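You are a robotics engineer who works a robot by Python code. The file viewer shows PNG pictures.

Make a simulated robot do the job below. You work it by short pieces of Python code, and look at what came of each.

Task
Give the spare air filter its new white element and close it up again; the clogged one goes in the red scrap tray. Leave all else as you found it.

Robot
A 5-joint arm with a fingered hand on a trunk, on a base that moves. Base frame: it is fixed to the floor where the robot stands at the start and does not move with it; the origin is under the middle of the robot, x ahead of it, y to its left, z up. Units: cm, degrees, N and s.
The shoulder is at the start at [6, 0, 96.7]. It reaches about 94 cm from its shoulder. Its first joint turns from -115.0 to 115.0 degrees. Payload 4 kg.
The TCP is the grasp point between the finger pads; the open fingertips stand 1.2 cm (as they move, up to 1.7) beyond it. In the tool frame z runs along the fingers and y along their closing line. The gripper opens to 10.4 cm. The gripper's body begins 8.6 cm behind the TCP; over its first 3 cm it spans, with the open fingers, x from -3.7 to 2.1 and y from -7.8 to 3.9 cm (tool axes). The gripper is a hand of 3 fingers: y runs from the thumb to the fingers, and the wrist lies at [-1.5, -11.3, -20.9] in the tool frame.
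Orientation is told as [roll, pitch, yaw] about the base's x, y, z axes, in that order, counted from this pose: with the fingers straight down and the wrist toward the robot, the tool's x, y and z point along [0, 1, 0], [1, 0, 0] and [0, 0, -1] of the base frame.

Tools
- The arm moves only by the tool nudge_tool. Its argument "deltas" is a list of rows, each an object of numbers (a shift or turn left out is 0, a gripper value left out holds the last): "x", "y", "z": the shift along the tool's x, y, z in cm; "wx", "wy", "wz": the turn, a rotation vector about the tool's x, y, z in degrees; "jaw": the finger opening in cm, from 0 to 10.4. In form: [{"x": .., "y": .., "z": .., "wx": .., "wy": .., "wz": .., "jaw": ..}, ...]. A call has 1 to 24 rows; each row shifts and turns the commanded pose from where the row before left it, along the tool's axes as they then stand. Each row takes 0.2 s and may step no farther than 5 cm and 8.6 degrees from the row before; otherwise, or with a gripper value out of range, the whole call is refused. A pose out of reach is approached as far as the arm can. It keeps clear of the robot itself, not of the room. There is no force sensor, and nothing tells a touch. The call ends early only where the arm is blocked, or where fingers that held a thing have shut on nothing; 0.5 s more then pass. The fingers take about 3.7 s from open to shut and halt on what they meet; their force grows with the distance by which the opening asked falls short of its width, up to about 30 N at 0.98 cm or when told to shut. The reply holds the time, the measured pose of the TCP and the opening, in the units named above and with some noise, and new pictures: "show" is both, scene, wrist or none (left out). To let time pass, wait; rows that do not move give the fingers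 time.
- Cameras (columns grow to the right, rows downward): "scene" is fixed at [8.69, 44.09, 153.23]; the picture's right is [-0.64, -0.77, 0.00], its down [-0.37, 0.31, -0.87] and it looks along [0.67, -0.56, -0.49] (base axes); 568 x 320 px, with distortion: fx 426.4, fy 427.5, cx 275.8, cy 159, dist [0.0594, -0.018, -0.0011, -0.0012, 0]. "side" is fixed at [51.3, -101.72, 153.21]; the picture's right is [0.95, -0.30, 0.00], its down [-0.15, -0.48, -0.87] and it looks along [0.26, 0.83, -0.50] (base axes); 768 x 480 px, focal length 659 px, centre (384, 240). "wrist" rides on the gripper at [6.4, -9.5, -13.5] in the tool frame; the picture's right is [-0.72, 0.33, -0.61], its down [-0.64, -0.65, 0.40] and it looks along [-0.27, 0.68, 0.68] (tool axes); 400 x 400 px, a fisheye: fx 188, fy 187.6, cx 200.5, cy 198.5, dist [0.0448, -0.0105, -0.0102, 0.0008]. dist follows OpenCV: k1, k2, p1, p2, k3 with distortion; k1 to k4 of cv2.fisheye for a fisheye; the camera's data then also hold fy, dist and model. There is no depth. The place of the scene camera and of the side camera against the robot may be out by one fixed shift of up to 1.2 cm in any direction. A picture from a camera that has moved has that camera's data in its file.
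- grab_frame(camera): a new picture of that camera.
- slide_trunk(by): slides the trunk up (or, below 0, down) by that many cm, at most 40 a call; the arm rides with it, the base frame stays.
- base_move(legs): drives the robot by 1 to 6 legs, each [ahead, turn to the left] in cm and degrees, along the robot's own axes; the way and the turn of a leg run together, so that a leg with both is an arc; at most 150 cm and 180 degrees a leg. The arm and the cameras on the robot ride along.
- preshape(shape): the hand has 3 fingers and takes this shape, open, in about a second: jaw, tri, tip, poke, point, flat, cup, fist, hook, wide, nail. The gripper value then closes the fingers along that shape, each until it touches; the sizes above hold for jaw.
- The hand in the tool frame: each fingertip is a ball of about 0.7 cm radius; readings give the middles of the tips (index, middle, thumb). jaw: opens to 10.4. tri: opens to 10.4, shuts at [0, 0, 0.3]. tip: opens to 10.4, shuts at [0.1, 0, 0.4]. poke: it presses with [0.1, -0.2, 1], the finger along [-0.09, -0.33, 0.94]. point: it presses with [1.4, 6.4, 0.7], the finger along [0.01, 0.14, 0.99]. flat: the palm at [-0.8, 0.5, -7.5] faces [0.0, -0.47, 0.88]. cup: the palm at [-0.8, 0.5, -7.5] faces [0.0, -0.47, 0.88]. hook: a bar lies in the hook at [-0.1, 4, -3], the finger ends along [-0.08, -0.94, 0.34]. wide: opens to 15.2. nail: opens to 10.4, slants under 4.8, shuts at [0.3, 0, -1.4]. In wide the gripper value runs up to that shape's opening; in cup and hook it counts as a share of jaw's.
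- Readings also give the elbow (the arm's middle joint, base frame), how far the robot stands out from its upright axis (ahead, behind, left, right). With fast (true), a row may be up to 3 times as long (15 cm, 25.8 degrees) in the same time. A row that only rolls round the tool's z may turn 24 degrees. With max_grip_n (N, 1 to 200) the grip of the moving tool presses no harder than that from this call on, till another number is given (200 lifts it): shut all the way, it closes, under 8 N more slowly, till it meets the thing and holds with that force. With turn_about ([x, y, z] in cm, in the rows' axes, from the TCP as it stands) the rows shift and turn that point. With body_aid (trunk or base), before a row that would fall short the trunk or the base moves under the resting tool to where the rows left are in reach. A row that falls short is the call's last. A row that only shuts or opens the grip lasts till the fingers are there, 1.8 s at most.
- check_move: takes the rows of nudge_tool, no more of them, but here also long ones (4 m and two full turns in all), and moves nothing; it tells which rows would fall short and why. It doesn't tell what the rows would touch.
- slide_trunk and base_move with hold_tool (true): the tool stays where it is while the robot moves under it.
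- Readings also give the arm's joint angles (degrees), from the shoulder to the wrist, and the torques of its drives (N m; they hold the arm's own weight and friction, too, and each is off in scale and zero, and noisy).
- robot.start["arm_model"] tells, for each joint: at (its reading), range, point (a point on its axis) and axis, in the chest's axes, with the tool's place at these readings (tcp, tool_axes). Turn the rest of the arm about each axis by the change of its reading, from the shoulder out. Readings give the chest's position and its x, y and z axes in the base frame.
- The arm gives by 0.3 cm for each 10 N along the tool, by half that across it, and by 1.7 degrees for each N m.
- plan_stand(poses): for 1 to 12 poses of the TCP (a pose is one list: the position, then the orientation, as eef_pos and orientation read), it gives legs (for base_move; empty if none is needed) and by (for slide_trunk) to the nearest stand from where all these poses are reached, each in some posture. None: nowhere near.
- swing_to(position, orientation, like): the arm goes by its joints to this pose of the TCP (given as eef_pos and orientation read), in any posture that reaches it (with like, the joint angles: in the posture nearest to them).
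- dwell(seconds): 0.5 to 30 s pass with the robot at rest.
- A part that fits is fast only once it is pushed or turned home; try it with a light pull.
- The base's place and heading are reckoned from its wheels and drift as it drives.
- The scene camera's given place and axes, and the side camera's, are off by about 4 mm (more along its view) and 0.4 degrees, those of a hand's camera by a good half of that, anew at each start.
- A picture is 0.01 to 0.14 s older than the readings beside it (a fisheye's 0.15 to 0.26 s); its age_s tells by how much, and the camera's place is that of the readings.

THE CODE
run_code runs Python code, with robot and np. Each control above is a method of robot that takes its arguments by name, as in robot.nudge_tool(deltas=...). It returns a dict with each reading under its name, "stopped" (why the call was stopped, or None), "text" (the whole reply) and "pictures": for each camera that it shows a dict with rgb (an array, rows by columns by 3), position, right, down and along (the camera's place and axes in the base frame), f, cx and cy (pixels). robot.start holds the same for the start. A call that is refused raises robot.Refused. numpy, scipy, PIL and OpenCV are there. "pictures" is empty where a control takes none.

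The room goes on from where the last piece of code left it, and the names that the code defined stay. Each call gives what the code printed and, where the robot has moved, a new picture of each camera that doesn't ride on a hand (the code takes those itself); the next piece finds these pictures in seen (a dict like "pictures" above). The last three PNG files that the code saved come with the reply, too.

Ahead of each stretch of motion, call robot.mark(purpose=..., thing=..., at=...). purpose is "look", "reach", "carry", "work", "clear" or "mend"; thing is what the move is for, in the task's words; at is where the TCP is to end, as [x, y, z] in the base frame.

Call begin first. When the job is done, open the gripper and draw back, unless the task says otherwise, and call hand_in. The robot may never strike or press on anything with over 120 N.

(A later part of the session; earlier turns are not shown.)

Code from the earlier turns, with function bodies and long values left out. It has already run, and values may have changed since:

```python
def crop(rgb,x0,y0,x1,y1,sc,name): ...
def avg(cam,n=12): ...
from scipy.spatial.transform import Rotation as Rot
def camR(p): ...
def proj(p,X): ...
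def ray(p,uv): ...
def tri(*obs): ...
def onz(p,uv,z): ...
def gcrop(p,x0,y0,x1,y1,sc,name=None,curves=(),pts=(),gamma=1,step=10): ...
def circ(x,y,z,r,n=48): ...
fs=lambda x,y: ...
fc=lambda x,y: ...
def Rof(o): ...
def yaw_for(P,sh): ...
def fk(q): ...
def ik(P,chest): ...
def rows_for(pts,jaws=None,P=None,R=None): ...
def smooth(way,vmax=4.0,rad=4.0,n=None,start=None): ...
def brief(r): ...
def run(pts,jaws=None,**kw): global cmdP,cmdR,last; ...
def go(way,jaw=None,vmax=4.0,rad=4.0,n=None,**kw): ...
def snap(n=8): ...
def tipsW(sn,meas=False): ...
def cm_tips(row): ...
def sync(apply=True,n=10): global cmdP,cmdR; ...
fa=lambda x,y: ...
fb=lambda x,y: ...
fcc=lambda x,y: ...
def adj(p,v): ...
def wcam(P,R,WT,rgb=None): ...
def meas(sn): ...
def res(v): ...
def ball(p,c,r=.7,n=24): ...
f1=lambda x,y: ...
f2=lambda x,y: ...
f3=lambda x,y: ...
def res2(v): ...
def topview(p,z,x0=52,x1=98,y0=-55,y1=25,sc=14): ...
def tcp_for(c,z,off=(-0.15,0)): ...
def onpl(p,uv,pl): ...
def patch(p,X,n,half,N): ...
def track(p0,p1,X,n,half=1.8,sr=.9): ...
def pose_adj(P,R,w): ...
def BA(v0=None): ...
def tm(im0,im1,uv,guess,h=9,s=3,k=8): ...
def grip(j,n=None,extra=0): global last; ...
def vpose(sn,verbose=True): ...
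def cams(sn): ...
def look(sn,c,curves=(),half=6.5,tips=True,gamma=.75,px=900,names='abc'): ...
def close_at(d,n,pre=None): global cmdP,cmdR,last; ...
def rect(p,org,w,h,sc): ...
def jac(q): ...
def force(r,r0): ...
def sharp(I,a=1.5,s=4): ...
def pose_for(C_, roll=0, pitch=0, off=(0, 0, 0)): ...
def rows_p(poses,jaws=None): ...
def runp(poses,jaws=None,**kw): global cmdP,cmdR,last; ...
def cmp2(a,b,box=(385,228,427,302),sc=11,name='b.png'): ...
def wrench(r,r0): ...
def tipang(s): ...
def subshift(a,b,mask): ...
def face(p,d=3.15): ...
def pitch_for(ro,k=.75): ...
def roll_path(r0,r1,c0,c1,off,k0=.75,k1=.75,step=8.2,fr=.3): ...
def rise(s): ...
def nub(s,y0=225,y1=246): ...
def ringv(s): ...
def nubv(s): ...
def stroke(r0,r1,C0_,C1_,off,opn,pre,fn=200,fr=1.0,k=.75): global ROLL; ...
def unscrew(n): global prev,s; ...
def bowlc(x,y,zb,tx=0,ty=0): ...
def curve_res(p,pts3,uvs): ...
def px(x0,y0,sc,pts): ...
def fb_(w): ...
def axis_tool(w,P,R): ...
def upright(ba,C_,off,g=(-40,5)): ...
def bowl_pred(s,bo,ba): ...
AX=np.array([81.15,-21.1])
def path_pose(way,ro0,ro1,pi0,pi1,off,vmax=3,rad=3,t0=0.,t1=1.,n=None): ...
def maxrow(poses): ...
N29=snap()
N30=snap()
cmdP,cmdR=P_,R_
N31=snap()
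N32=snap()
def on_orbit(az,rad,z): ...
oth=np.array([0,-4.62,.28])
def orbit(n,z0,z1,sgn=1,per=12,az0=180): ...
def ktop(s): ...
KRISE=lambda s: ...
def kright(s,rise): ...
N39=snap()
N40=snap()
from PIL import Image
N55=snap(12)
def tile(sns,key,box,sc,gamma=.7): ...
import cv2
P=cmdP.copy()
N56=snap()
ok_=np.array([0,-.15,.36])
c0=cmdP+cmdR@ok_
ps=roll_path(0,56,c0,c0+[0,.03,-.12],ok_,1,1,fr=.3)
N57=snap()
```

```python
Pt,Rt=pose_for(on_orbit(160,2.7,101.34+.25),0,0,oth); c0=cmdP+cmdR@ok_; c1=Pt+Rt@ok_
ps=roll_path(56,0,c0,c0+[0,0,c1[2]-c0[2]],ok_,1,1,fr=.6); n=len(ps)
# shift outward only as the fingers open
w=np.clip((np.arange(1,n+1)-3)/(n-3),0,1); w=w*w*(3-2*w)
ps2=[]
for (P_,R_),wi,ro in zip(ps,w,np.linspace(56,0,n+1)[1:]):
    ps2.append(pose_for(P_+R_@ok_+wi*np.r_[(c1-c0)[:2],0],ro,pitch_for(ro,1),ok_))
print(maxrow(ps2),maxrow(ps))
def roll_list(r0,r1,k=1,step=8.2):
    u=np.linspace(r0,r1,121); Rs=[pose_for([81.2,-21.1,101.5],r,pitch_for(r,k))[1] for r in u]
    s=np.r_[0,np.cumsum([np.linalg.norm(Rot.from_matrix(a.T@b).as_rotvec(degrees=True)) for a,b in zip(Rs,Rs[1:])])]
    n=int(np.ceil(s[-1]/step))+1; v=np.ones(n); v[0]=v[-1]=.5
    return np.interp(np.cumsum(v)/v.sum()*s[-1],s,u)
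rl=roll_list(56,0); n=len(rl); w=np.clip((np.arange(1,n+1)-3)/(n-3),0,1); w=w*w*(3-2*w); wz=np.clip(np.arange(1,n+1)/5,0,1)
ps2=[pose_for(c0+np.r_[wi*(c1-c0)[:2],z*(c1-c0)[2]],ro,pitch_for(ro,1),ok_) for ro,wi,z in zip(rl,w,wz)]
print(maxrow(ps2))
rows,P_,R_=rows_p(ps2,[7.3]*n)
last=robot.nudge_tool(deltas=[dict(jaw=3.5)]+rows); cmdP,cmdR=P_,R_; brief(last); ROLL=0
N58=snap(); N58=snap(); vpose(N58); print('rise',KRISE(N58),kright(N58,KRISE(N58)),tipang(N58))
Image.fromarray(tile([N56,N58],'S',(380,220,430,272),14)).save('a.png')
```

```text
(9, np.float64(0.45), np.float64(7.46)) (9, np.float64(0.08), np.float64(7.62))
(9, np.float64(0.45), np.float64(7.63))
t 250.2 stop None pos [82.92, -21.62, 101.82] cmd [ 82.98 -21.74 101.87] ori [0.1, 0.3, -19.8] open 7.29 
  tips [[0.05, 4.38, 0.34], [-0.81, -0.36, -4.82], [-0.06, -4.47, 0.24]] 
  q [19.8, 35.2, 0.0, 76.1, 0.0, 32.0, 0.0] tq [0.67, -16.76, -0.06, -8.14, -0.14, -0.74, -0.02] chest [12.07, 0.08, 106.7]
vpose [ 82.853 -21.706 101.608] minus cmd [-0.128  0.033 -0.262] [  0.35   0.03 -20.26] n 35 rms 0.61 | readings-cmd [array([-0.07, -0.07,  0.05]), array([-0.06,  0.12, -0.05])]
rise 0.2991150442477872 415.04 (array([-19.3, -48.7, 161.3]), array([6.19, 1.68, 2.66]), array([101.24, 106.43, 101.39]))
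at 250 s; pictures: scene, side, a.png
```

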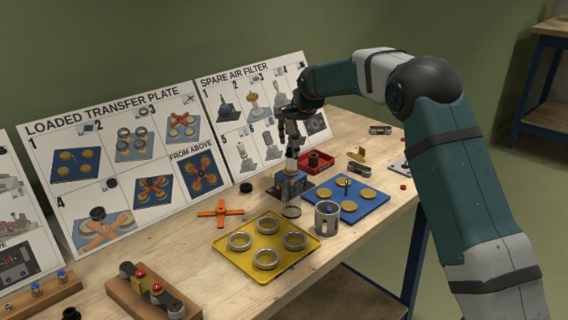

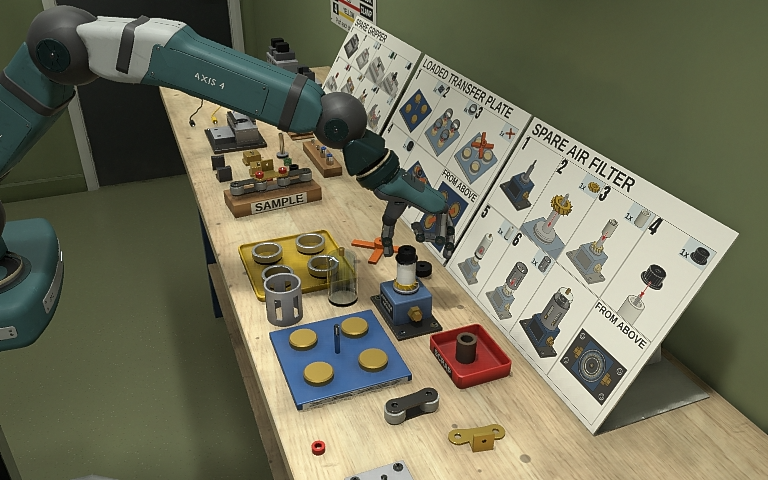

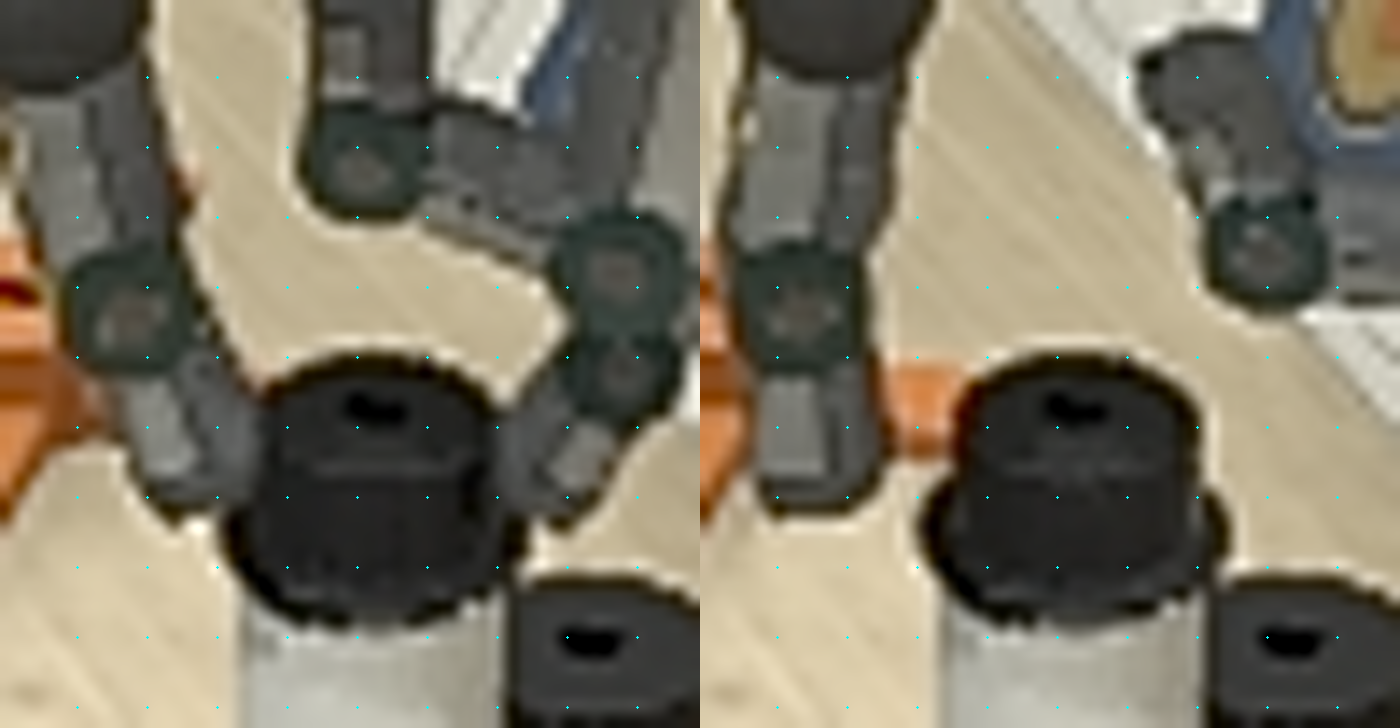

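```python
def orb(az0,az1,z0,z1,n,R_=1.27,lead=()):
    A=np.linspace(az0,az1,n+1)[1:]; Z=np.linspace(z0,z1,n+1)[1:]
    return [pose_for(on_orbit(a,r,z0),0,0,oth) for a,r in lead]+[pose_for(on_orbit(a,R_,z),0,0,oth) for a,z in zip(A,Z)]
ps=orb(135,-180,101.34+.27,101.34+.19,14,lead=[(160,2.2),(152,1.7),(135,1.3)]); print(maxrow(ps))
robot.mark(purpose="work",thing="element's retaining knob",at=[float(x) for x in ps[-1][0]])
runp(ps)
N59=snap(); N59=snap(); vpose(N59); print('rise',KRISE(N59),kright(N59,KRISE(N59)),tipang(N59),wrench(N59['r'],N58['r']))
Image.fromarray(tile([N58,N59],'S',(380,220,430,272),14)).save('a.png')
```

```text
(17, np.float64(0.61), np.float64(0.42))
t 254.1 stop None pos [84.15, -22.6, 101.72] cmd [ 84.24 -22.69 101.81] ori [-0.1, 0.2, -19.9] open 7.59 
  tips [[0.05, 4.38, 0.34], [-0.81, -0.36, -4.82], [0.19, -5.0, 0.18]] 
  q [20.2, 38.1, 0.0, 71.6, 0.0, 33.6, -0.2] tq [-0.66, -16.84, 0.22, -9.69, -0.11, -1.97, 0.19] chest [12.13, -0.05, 106.71]
vpose [ 84.101 -22.678 101.431] minus cmd [-0.136  0.014 -0.379] [ -0.11   0.09 -19.98] n 31 rms 0.55 | readings-cmd [array([-0.02, -0.03, -0.25]), array([-0.09,  0.09, -0.09])]
rise 0.18584070796459873 415.08 (array([-23.1, -43.2, 169.8]), array([7.7 , 3.23, 1.71]), array([101.08, 106.25, 101.27])) [ 6.26 -0.03 -0.38  0.   -0.01 -0.08]
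at 254 s; pictures: scene, side, a.png
```

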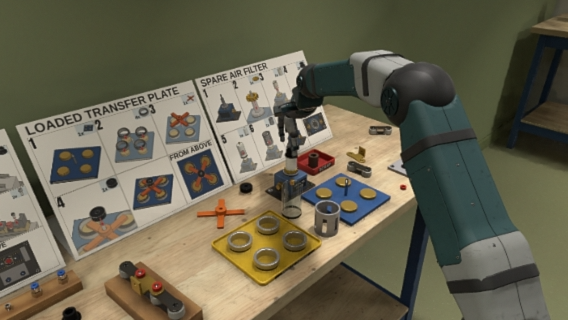

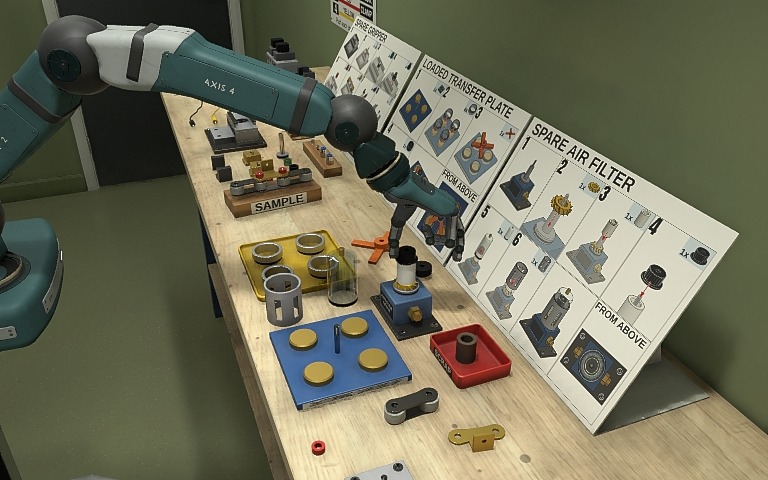

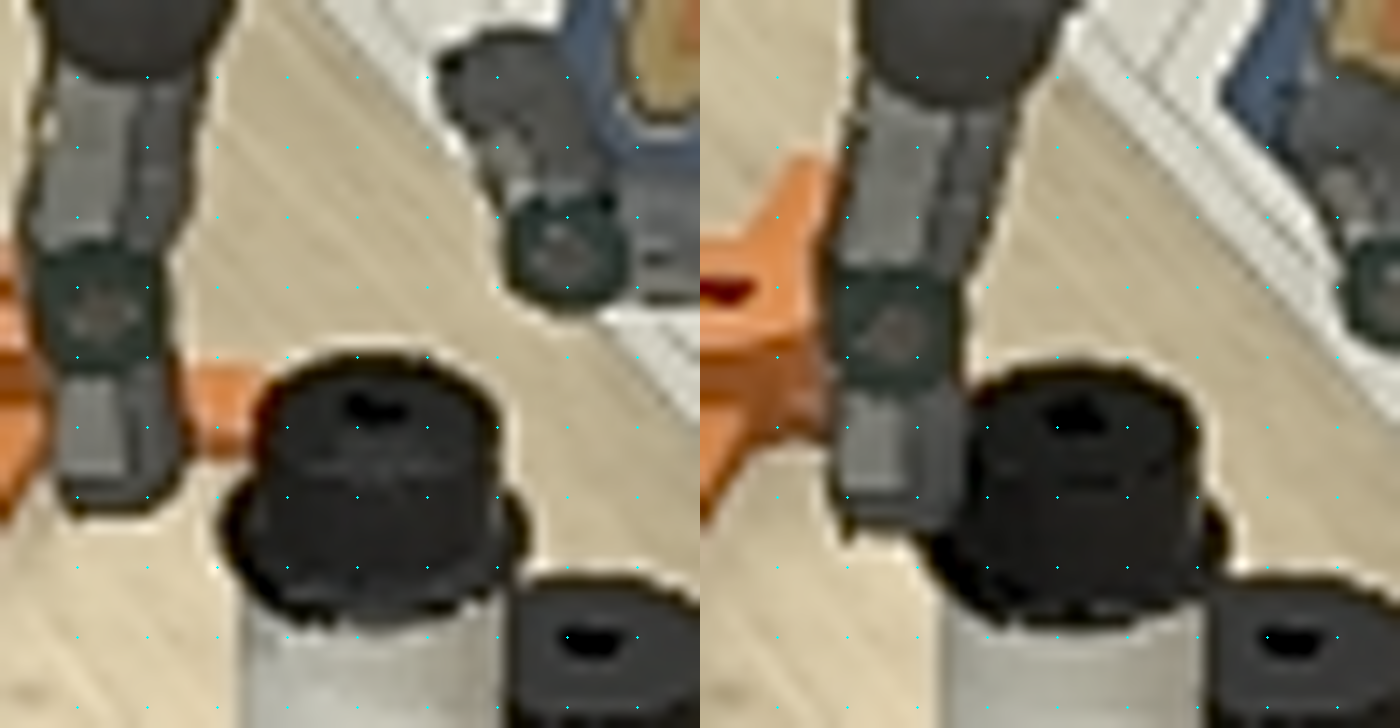

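```python
runp(orb(180,-180,101.34+.19,101.34+.09,16))
N60=snap(); vpose(N60); print('rise',KRISE(N60),kright(N60,KRISE(N60)),tipang(N60),wrench(N60['r'],N58['r']))
if not last['stopped'] and KRISE(N60)>.025:
    runp(orb(180,-180,101.34+.09,101.34,16))
N61=snap(); vpose(N61); print('rise',KRISE(N61),kright(N61,KRISE(N61)),tipang(N61),wrench(N61['r'],N58['r']))
Image.fromarray(tile([N29,N60,N61],'S',(385,226,425,272),13)).save('a.png')
```

```text
t 257.8 stop None pos [84.01, -22.54, 101.63] cmd [ 84.24 -22.69 101.71] ori [-0.2, 0.1, -19.8] open 7.36 
  tips [[0.05, 4.38, 0.34], [-0.81, -0.36, -4.82], [-0.38, -4.88, 0.15]] 
  q [20.2, 37.9, 0.0, 72.1, 0.0, 33.2, -0.5] tq [-2.99, -17.06, -0.18, -10.02, -0.11, -2.36, 0.45] chest [12.09, -0.08, 106.71]
vpose [ 84.034 -22.761 101.41 ] minus cmd [-0.203 -0.069 -0.3  ] [ -0.21  -0.09 -19.86] n 31 rms 0.55 | readings-cmd [array([-0.27,  0.11, -0.11]), array([-0.23,  0.15, -0.08])]
rise 0.11150442477876026 414.91 (array([ -23.8,  -45. , -168.7]), array([7.67, 3.23, 1.87]), array([101.06, 106.23, 101.27])) [ 9.03  2.75 -0.4   0.01 -0.03 -0.21]
t 261.5 stop None pos [83.92, -22.57, 101.37] cmd [ 84.24 -22.69 101.62] ori [-0.1, 0.0, -19.7] open 7.29 
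  tips [[0.05, 4.38, 0.34], [-0.81, -0.36, -4.82], [-0.32, -4.65, 0.27]] 
  q [20.1, 37.9, 0.0, 72.4, 0.0, 32.7, -0.4] tq [-4.38, -17.14, -0.04, -10.42, -0.14, -2.61, 0.53] chest [12.08, 0.04, 106.64]
vpose [ 84.063 -22.692 101.163] minus cmd [-0.174 -0.    -0.457] [ -0.15  -0.12 -19.86] n 31 rms 0.54 | readings-cmd [array([-0.36,  0.06, -0.26]), array([-0.32,  0.12, -0.25])]
rise 0.0 415.09 (array([ -23.2,  -44. , -168.3]), array([7.67, 3.2 , 1.61]), array([100.82, 105.98, 100.89])) [10.82  4.23 -0.37  0.01 -0.03 -0.2 ]
at 261 s; pictures: scene, side, a.png
```

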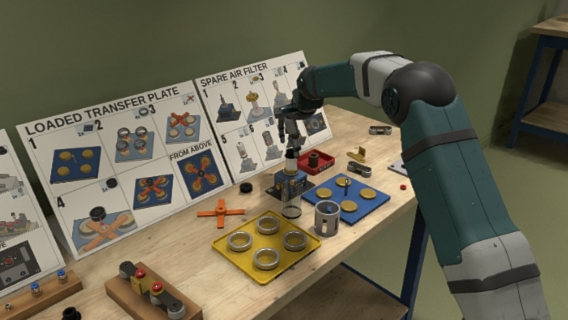

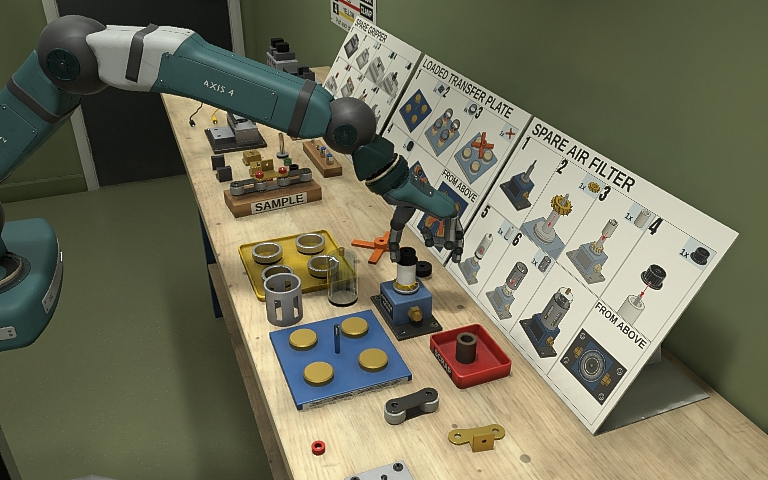

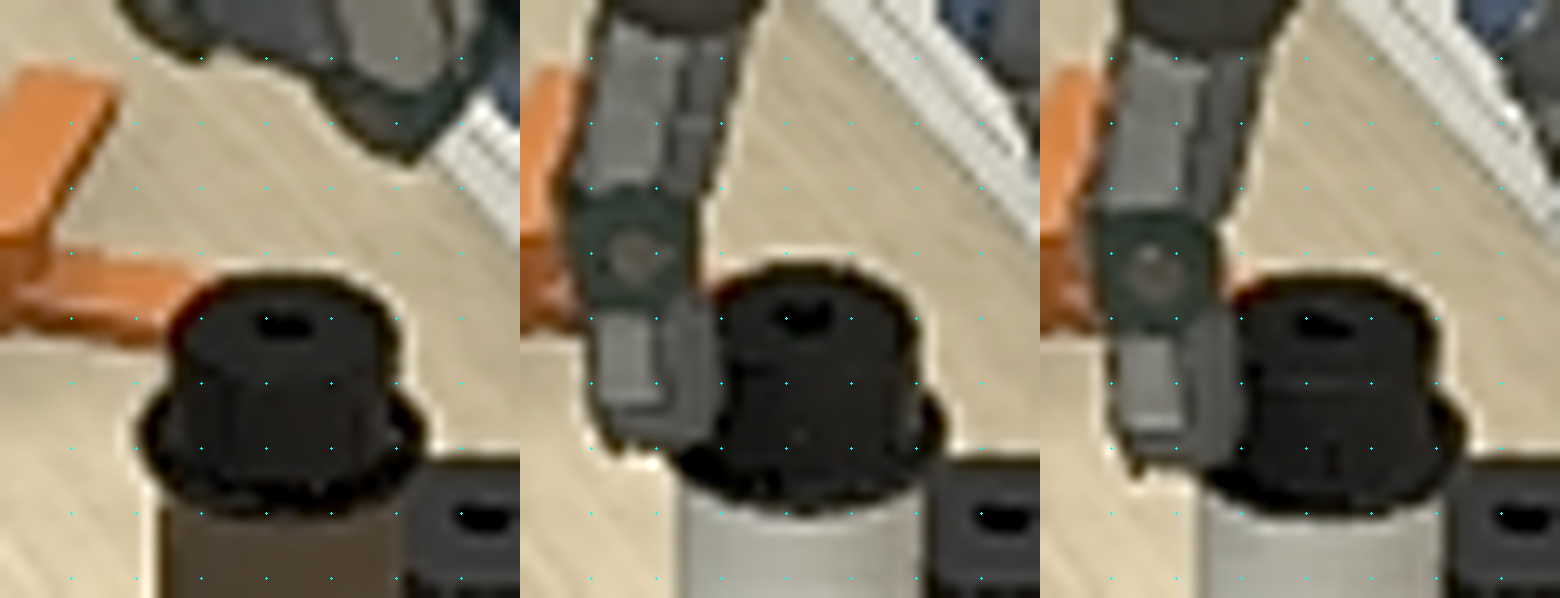

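```python
for nm in ['N30','N31','N32','N33','N34']:
    s=globals().get(nm); 
    if s: print(nm,s['r']['fingertips'],s['r']['joint angles'][-1],s['r']['joint torques'][-1])
Ck_=np.array([81.19,-21.12,101.42])
ps=roll_path(0,-52,cmdP+cmdR@ok_,Ck_,ok_,1,1,fr=.5); print(maxrow(ps))
robot.mark(purpose="work",thing="element's retaining knob",at=[81.1,-21.3,101.6])
runp(ps,[7.3,7.3]+[3.5]*(len(ps)-2)); ROLL=-52
grip(0,9)
N62=snap(); vpose(N62); print(tipang(N62))
runp(roll_path(-52,52,Ck_,Ck_+[0,0,-.05],ok_,1,1,fr=1)); ROLL=52
N63=snap(); N63=snap(); vpose(N63); print(tipang(N63),wrench(N63['r'],N57['r']))
Image.fromarray(tile([N62,N63],'S',(380,220,430,272),14)).save('a.png')
Image.fromarray(tile([N62,N63],'W',(150,200,232,272),9,.5)).save('c.png')
```

```text
N30 [[-0.07, 2.5, 0.37], [-0.94, -0.34, -4.66], [0.01, -2.62, 0.25]] 49.8 -0.08
N31 [[0.03, 1.65, 0.46], [-0.95, -0.28, -5.4], [-0.01, -1.8, 0.26]] 49.9 -0.1
N32 [[0.7, 1.57, 0.39], [-0.85, -0.23, -5.89], [-0.5, -1.78, 0.13]] 0.0 0.06
N33 [[-0.06, 1.73, 0.45], [-0.85, -0.23, -5.89], [0.13, -1.84, 0.2]] -56.1 0.01
N34 [[-0.01, 4.32, 0.41], [-0.91, -0.29, -4.74], [-0.03, -4.51, 0.35]] 0.1 -0.1
(8, np.float64(0.99), np.float64(8.16))
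t 263.5 stop None pos [81.33, -21.02, 101.41] cmd [ 81.25 -20.86 101.71] ori [-37.7, -0.1, 22.3] open 3.48 
  tips [[-0.01, 2.44, 0.45], [-0.83, -0.31, -4.74], [0.0, -2.62, 0.28]] 
  q [16.8, 26.7, 0.0, 96.4, 0.0, 6.0, -52.1] tq [0.47, -14.53, -0.18, -7.89, -0.11, -0.85, -0.08] chest [12.15, 0.09, 106.65]
t 264.8 stop None pos [81.34, -21.05, 101.4] cmd [ 81.25 -20.86 101.71] ori [-37.7, -0.1, 22.3] open 2.2 
  tips [[-0.07, 1.72, 0.48], [-0.96, -0.31, -5.24], [-0.03, -1.98, 0.26]] 
  q [16.8, 26.7, 0.0, 96.4, 0.0, 6.1, -52.0] tq [0.01, -14.32, 0.0, -8.39, -0.1, -0.92, -0.03] chest [12.15, 0.09, 106.65]
vpose [ 81.288 -20.976 101.308] minus cmd [ 0.043 -0.116 -0.397] [-37.69  -0.05  22.15] n 28 rms 0.86 | readings-cmd [array([-0.06, -0.05, -0.16]), array([ 0.09, -0.19, -0.31])]
(array([  13.7,  115.6, -153.9]), array([1.92, 2.51, 1.81]), array([100.97, 106.04, 101.12]))
t 268.2 stop None pos [81.25, -21.31, 101.43] cmd [ 81.07 -21.36 101.66] ori [37.5, -0.4, -60.6] open 1.9 
  tips [[0.01, 1.72, 0.4], [-0.8, -0.21, -5.96], [0.08, -1.89, 0.28]] 
  q [21.9, 25.9, 0.0, 101.3, 0.0, 1.8, 51.6] tq [0.75, -13.42, 0.01, -7.18, -0.07, -0.54, -0.09] chest [12.16, 0.1, 106.65]
vpose [ 81.176 -21.215 101.173] minus cmd [ 0.105  0.143 -0.482] [ 35.63  -0.2  -59.42] n 32 rms 1.04 | readings-cmd [array([ 0.03,  0.14, -0.24]), array([ 0.18,  0.05, -0.23])]
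(array([ -53.8, -152.3,  113. ]), array([1.85, 4.3 , 1.79]), array([100.87, 105.41, 100.99])) [-2.18  0.57  2.38  0.   -0.03 -0.1 ]
at 268 s; pictures: scene, side, a.png, c.png
```

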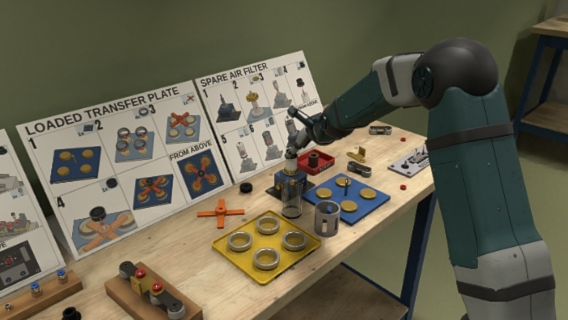

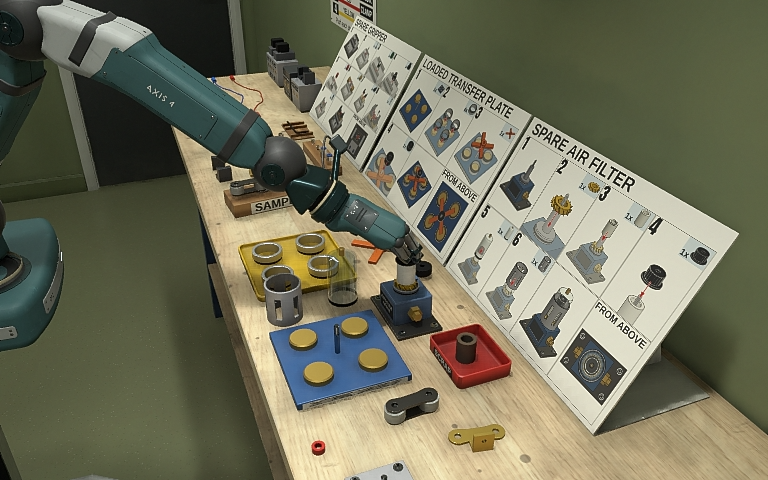

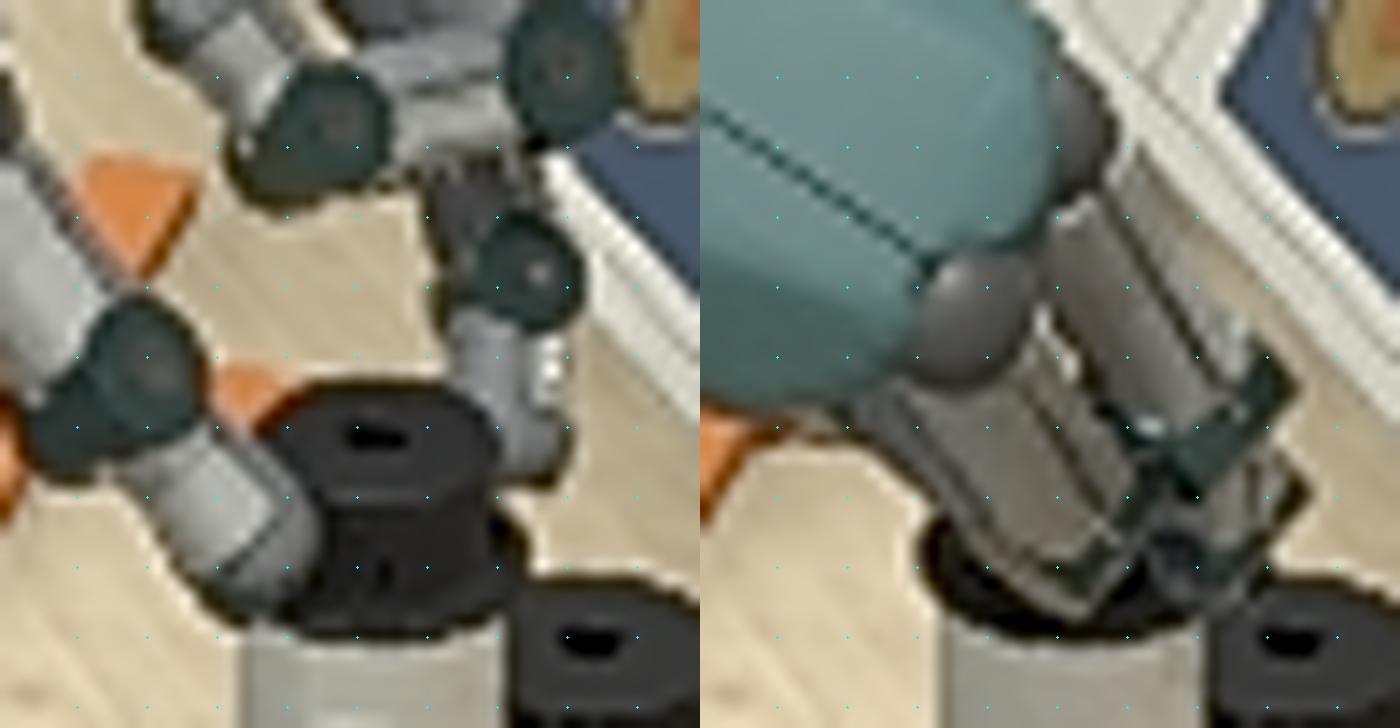

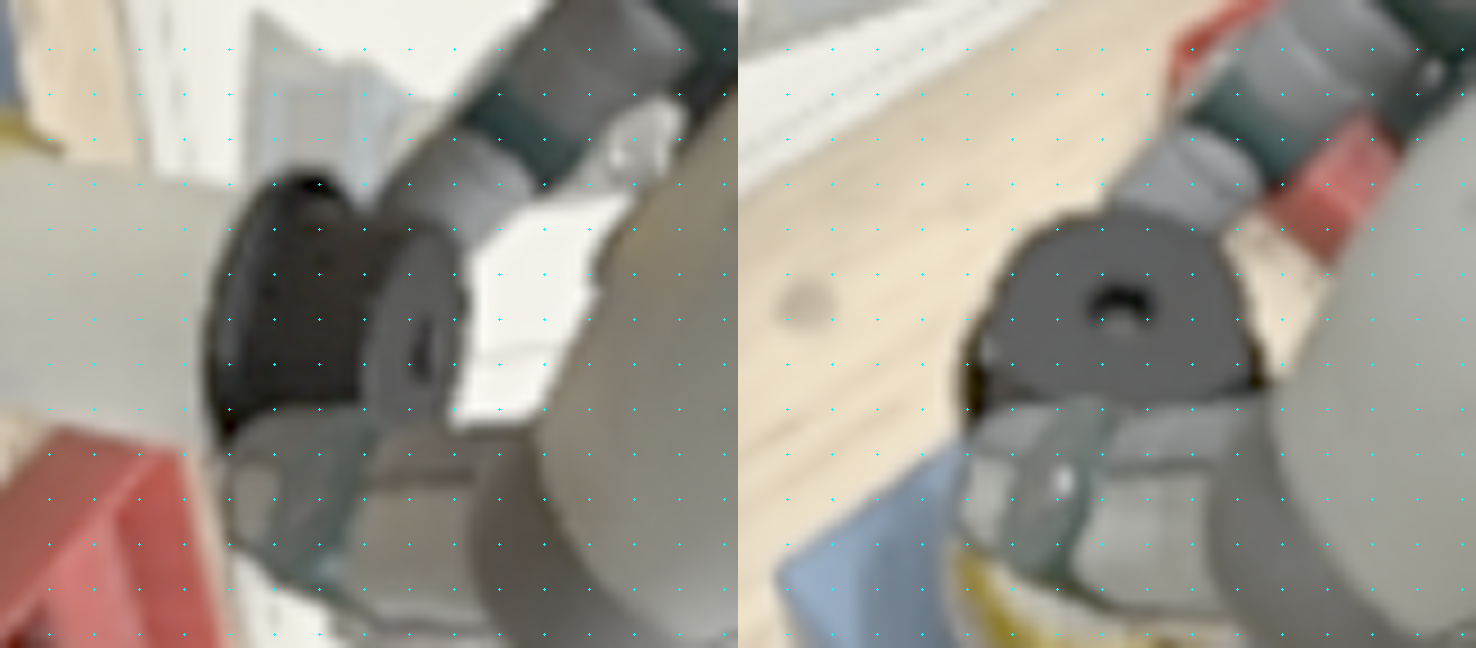

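```python
N63b=snap(24); N63b['vP'],N63b['vR']=N63['vP'],N63['vR']
Image.fromarray(tile([N31,N63b],'S',(386,230,426,272),18,.55)).save('a.png')
Image.fromarray(tile([N30,N31,N63b],'W',(165,212,220,262),10,.5)).save('c.png')
Image.fromarray(tile([N31,N63b],'C',(276,140,306,168),22,.55)).save('b.png')
def kbot(s):
    I=s['S']['rgb'][258:272,400:411].astype(float).mean(2); o=[]
    for c in I.T:
        lo=c[4:7].min(); hi=np.median(c[-3:]); o.append(271.5-np.clip((c[6:]-lo)/(hi-lo),-.2,1.3).sum())
    return np.round(o,2),round(np.mean(o),2)
for nm in ['N29','N31','N58','N59','N60','N61','N62','N63b']: print(nm,kbot(globals()[nm]))
print(N31['vP'],N63['vP'])
```

```text
N29 (array([264.22, 264.63, 264.62, 265.05, 265.07, 265.31, 265.24, 265.19, 265.4 , 265.3 , 265.19]), np.float64(265.02))
N31 (array([264.5 , 264.94, 265.15, 265.23, 265.54, 265.55, 265.32, 265.2 , 265.32, 265.26, 264.91]), np.float64(265.17))
N58 (array([264.06, 264.71, 264.57, 265.13, 264.73, 264.9 , 265.18, 264.74, 264.72, 264.01, 264.48]), np.float64(264.66))
N59 (array([264.07, 264.71, 264.24, 264.62, 264.69, 264.66, 264.77, 264.72, 264.57, 264.43, 264.37]), np.float64(264.53))
N60 (array([264.11, 264.5 , 264.39, 264.83, 264.88, 264.96, 265.16, 265.17, 264.92, 264.9 , 264.77]), np.float64(264.78))
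N61 (array([264.55, 265.13, 265.14, 265.32, 265.29, 265.29, 265.52, 265.54, 265.59, 265.36, 265.37]), np.float64(265.28))
N62 (array([264.3 , 265.03, 265.02, 265.11, 264.99, 265.2 , 265.38, 265.42, 265.66, 265.23, 265.34]), np.float64(265.15))
N63b (array([264.31, 264.87, 265.1 , 265.43, 265.27, 265.47, 265.85, 265.68, 265.45, 265.54, 265.38]), np.float64(265.31))
[ 80.95612377 -21.27419878 101.48362585] [ 81.17630774 -21.21477052 101.17349261]
at 268 s; pictures: a.png, c.png, b.png
```

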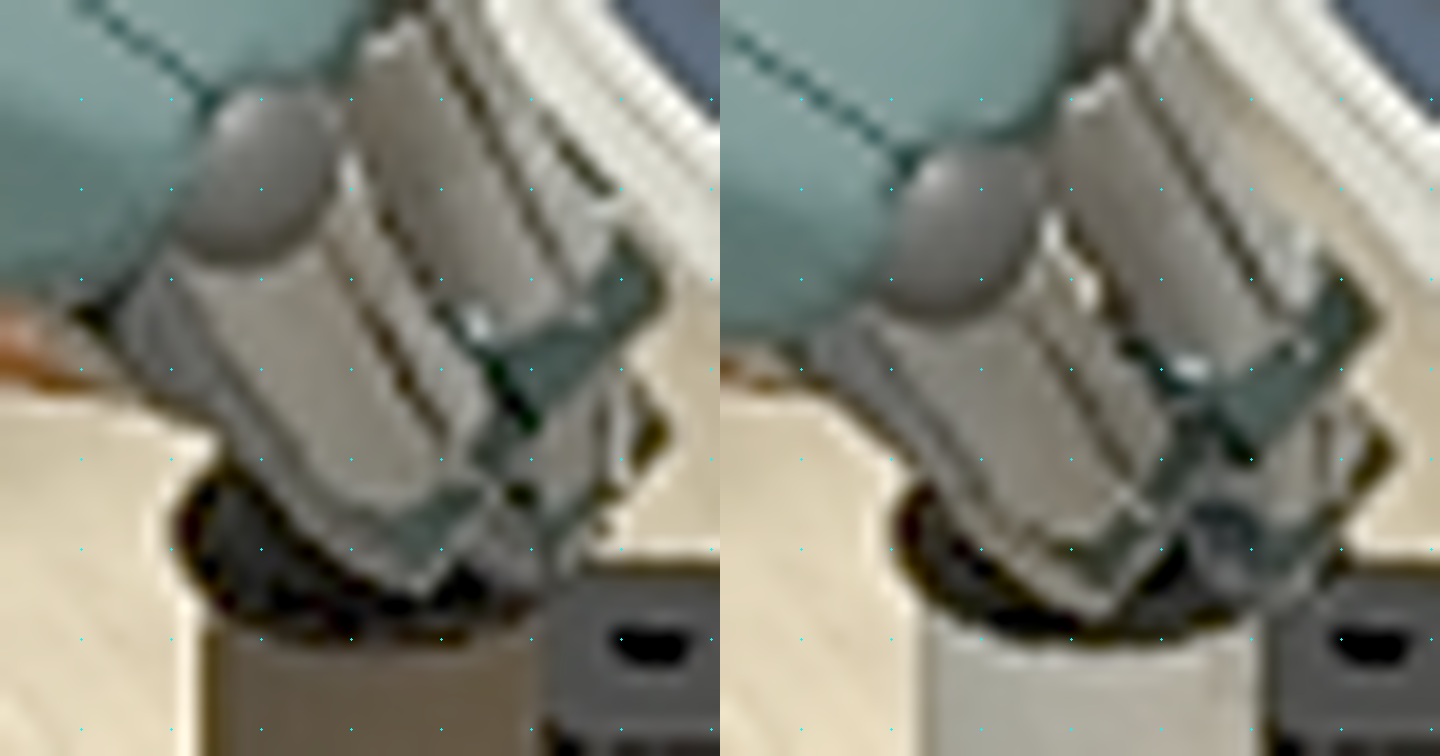

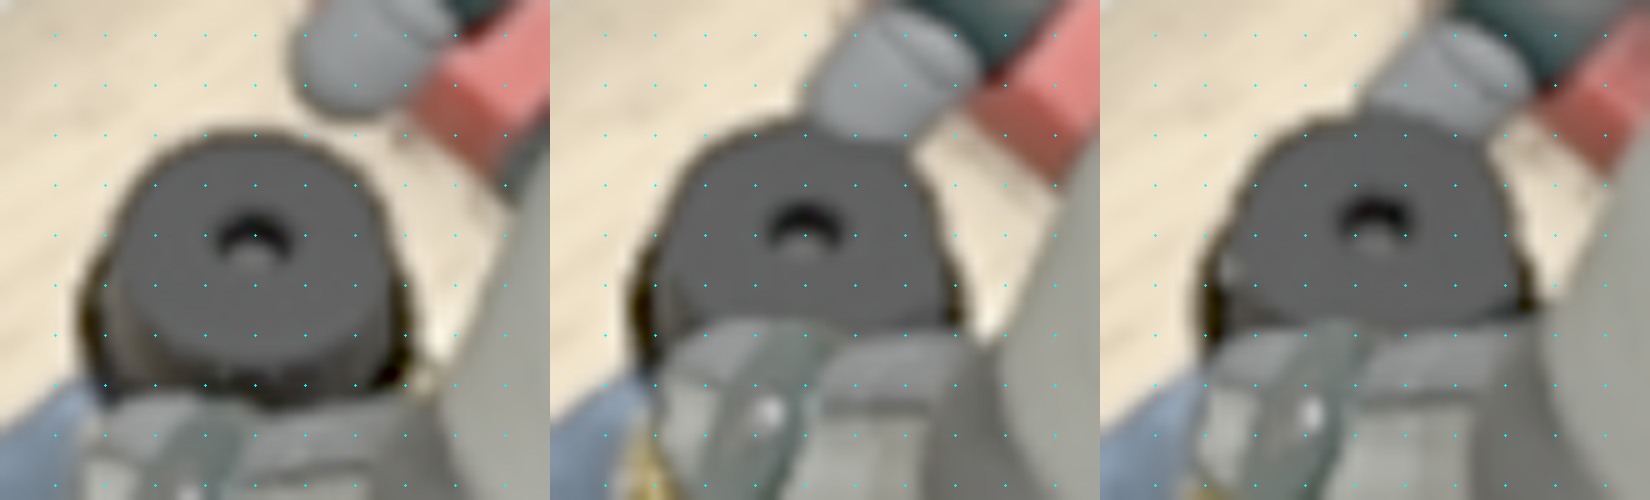

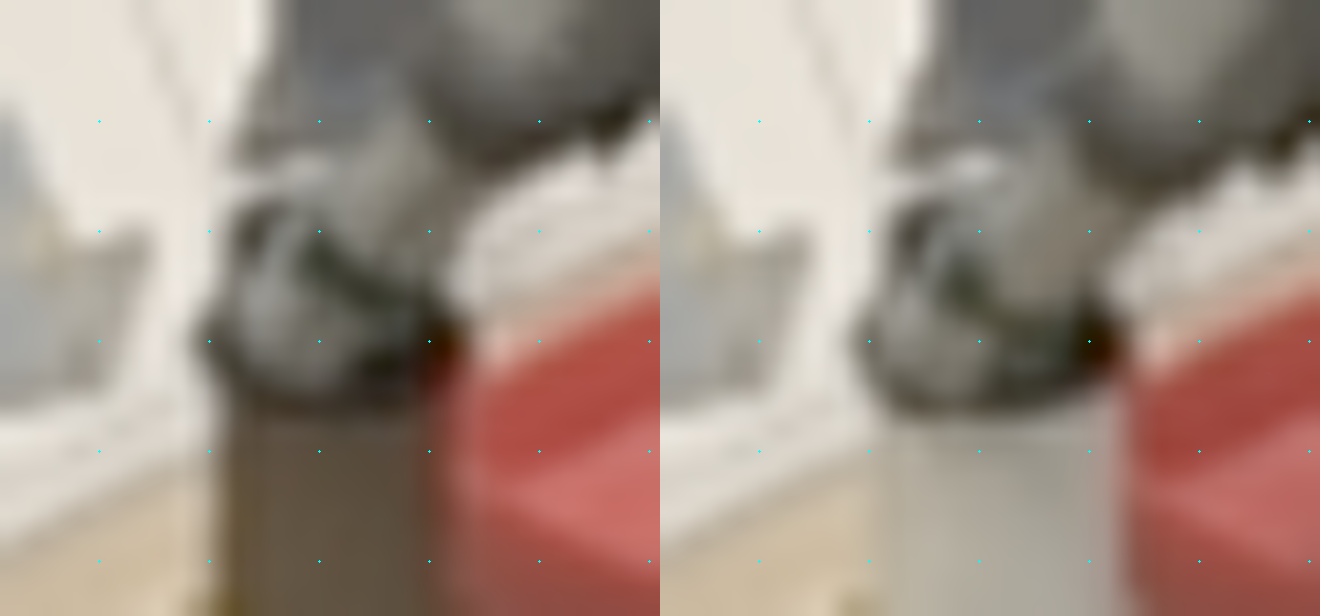

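```python
def cres(s):
    W=cams(s)[2]; c=np.array([AX[0],AX[1],101.7]); u,v=proj(W,c)[0]; I=s['W']['rgb'].astype(float).mean(2)
    y0,x0=int(round(v)),int(round(u)); sub=I[y0-7:y0+5,x0-6:x0+7]; iy,ix=np.unravel_index(cv2.GaussianBlur(sub,(0,0),1).argmin(),sub.shape); y0+=iy-7; x0+=ix-6
    sub=I[y0-3:y0+6,x0-5:x0+6]; bg=np.median(np.r_[I[y0-3:y0+6,x0-7],I[y0-3:y0+6,x0+7]])
    d=W['position']-c; dist=np.linalg.norm(d); ang=np.degrees(np.arccos(d[2]/dist))
    area=((bg-sub)/bg).sum()*(dist/188)**2
    return round(area,4),round(area/np.sin(np.radians(ang)),4),round(ang,1),round(dist,2),round(bg,1),sub.min().round(1)
for nm in ['N30','N31','N63','N63b','N57']:
    s=globals()[nm]
    if 'vP' not in s: vpose(s)
    print(nm,cres(s))
for nm in ['N29','N33','N34','N35','N36','N37','N38','N39','N56','N58','N59','N60','N61','N62']:
    s=globals().get(nm)
    if s: print(nm,round(KRISE(s),3),s['r']['joint angles'][-1],s['r']['time_s'],s['r']['fingertips'][2])
```

```text
N30 (np.float64(0.2086), np.float64(0.3802), np.float64(33.3), np.float64(17.37), np.float64(37.8), np.float64(2.0))
N31 (np.float64(0.2032), np.float64(0.3677), np.float64(33.6), np.float64(17.32), np.float64(38.0), np.float64(2.0))
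N63 (np.float64(0.2014), np.float64(0.3596), np.float64(34.1), np.float64(17.0), np.float64(36.5), np.float64(1.0))
N63b (np.float64(0.1993), np.float64(0.3559), np.float64(34.1), np.float64(17.0), np.float64(36.8), np.float64(1.0))
N57 (np.float64(0.2672), np.float64(0.4589), np.float64(35.6), np.float64(17.29), np.float64(36.7), np.float64(1.3))
N29 0.0 40.0 167.7 [0.06, -5.9, 0.11]
N33 0.058 -56.1 176.8 [0.13, -1.84, 0.2]
N34 0.014 0.1 180.7 [-0.03, -4.51, 0.35]
N35 0.011 0.1 184.4 [-0.2, -4.6, 0.21]
N36 0.074 -0.1 188.1 [0.3, -4.79, 0.19]
N38 0.319 0.1 203.7 [0.03, -2.68, 0.32]
N39 0.375 0.0 205.2 [-0.03, -1.94, 0.27]
N56 0.303 -0.3 244.8 [0.07, -2.0, 0.32]
N58 0.299 0.0 250.2 [-0.06, -4.47, 0.24]
N59 0.186 -0.2 254.1 [0.19, -5.0, 0.18]
N60 0.112 -0.5 257.8 [-0.38, -4.88, 0.15]
N61 0.0 -0.4 261.5 [-0.32, -4.65, 0.27]
N62 0.021 -52.0 264.8 [-0.03, -1.98, 0.26]
at 268 s; pictures: none, as the robot has not moved
```

```python
Ck_=np.array([81.14,-21.12,101.62])
ps=roll_path(52,-52,cmdP+cmdR@ok_,Ck_,ok_,1,1,fr=.5)
rows,P_,R_=rows_p(ps,[3.4]*(len(ps)-1)+[3.0])
last=robot.nudge_tool(deltas=[dict(jaw=3.4)]+rows); cmdP,cmdR=P_,R_; brief(last); ROLL=-52
ps=roll_path(-52,0,Ck_,Ck_+[0,0,-.02],ok_,1,1,fr=1)
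rows,P_,R_=rows_p(ps)
grip(0,9); r_a=last
runp(ps); ROLL=0
N64=snap(); N64=snap(); vpose(N64); print(tipang(N64),wrench(N64['r'],N56['r']),'rise',KRISE(N64))
Image.fromarray(tile([N32,N64],'S',(380,220,430,272),14)).save('a.png')
Image.fromarray(tile([N32,N64],'W',(150,200,232,272),9,.5)).save('c.png')
```

```text
t 272.5 stop None pos [81.2, -20.95, 101.67] cmd [ 81.2  -20.86 101.91] ori [-37.7, 0.0, 22.3] open 2.92 
  tips [[-0.09, 2.26, 0.4], [-0.89, -0.42, -4.67], [0.01, -2.31, 0.33]] 
  q [16.8, 26.5, 0.0, 96.6, 0.0, 6.1, -52.1] tq [0.66, -14.45, -0.09, -8.11, -0.15, -0.74, -0.02] chest [12.16, 0.09, 106.65]
t 273.6 stop None pos [81.2, -20.98, 101.71] cmd [ 81.2  -20.86 101.91] ori [-37.6, 0.0, 22.2] open 2.21 
  tips [[0.03, 1.8, 0.46], [-0.83, -0.32, -5.17], [-0.06, -1.89, 0.3]] 
  q [16.8, 26.5, 0.0, 96.5, 0.0, 6.2, -52.0] tq [0.29, -14.35, -0.35, -7.43, -0.14, -0.73, -0.03] chest [12.16, 0.09, 106.65]
t 275.7 stop None pos [81.32, -21.15, 101.75] cmd [ 81.28 -21.17 101.96] ori [-0.1, 0.1, -19.7] open 2.16 
  tips [[-0.06, 1.71, 0.44], [-0.8, -0.17, -5.88], [-0.1, -1.89, 0.33]] 
  q [19.8, 32.1, 0.0, 81.4, 0.0, 29.5, -0.1] tq [0.37, -15.42, -0.16, -8.31, -0.08, -0.77, -0.03] chest [12.14, 0.09, 106.65]
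vpose [ 81.258 -21.121 101.485] minus cmd [-0.023  0.05  -0.475] [ -0.24  -0.19 -19.43] n 41 rms 0.53 | readings-cmd [array([-0.1 ,  0.04, -0.26]), array([ 0.04,  0.02, -0.21])]
(array([ -21.1, -113.4,  163. ]), array([1.82, 0.77, 1.78]), array([101.04, 107.37, 101.16])) [ 1.93  1.91  2.56  0.    0.   -0.02] rise -0.0053097345132745374
at 276 s; pictures: scene, side, a.png, c.png
```

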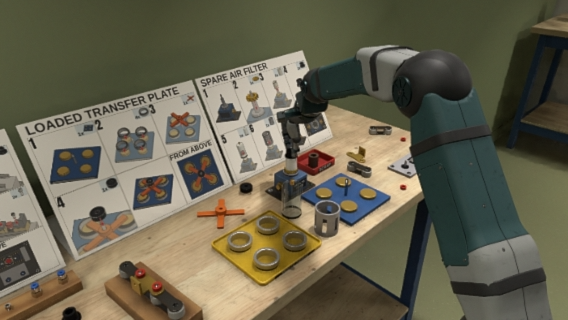

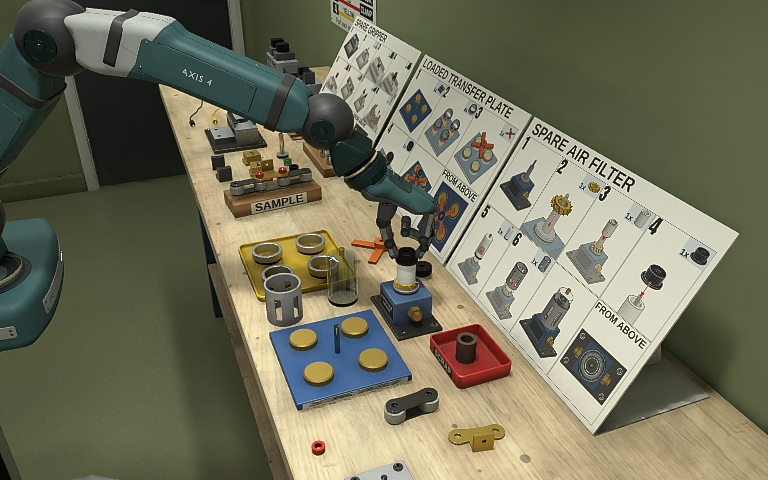

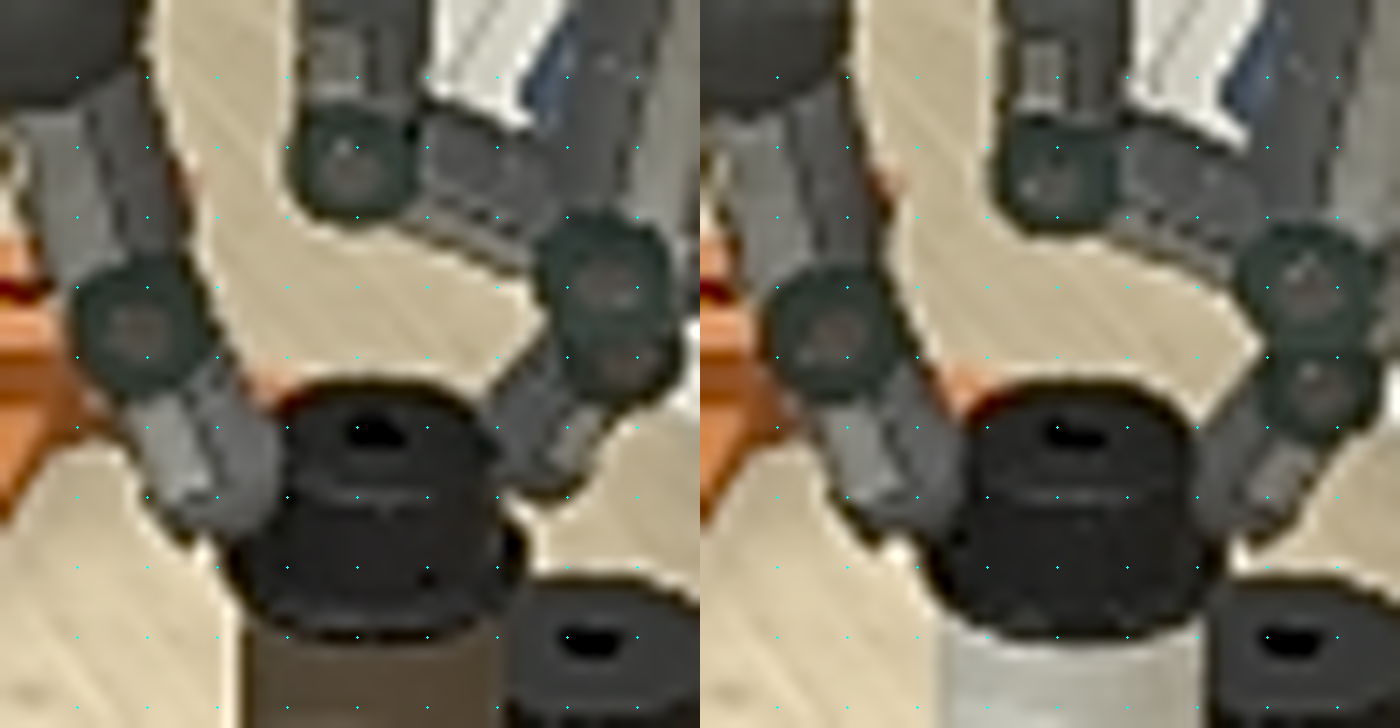

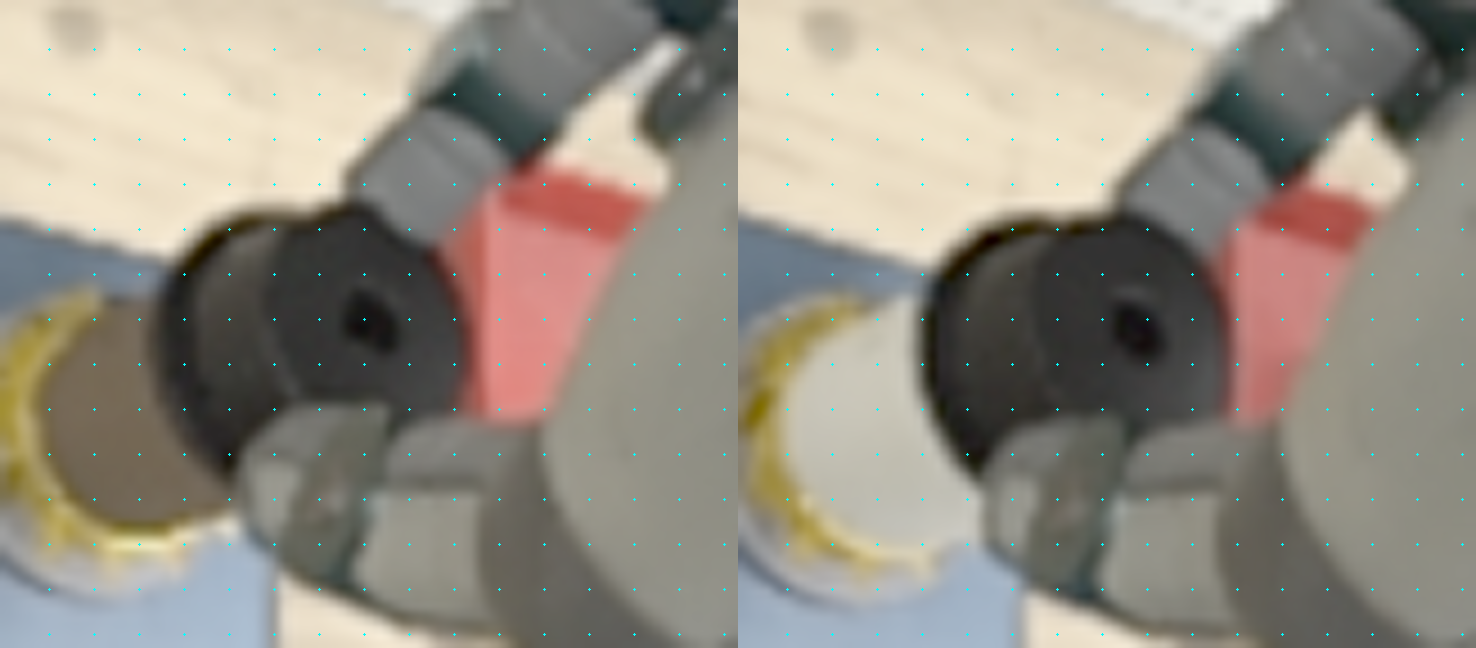

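```python
runp(roll_path(0,56,Ck_+[0,0,-.02],Ck_+[0,0,-.04],ok_,1,1,fr=1)); ROLL=56
N65=snap(); N65=snap(16); vpose(N65); print(tipang(N65),wrench(N65['r'],N57['r']),cres(N65))
Image.fromarray(tile([N57,N63b,N65],'W',(165,205,220,262),10,.5)).save('c.png')
```

```text
t 278.0 stop None pos [80.91, -21.23, 101.75] cmd [ 80.99 -21.36 101.85] ori [41.6, -0.3, -63.2] open 2.17 
  tips [[-0.02, 1.76, 0.4], [-0.8, -0.17, -5.88], [0.11, -1.72, 0.36]] 
  q [21.9, 25.2, 0.0, 104.0, 0.0, -2.8, 55.7] tq [0.77, -13.44, -0.07, -6.94, -0.09, -0.75, -0.12] chest [12.15, 0.1, 106.65]
vpose [ 80.985 -21.213 101.383] minus cmd [-0.008  0.148 -0.466] [ 41.37  -0.11 -63.13] n 32 rms 0.81 | readings-cmd [array([-0.09,  0.19, -0.2 ]), array([-0.08,  0.13, -0.1 ])]
(array([ -61.5, -155.2,  112.6]), array([1.79, 4.7 , 1.7 ]), array([101.08, 105.25, 101.18])) [-1.94  0.37  2.22 -0.03 -0.1  -0.05] (np.float64(0.2139), np.float64(0.3636), np.float64(36.0), np.float64(17.26), np.float64(35.7), np.float64(2.0))
at 278 s; pictures: scene, side, c.png
```

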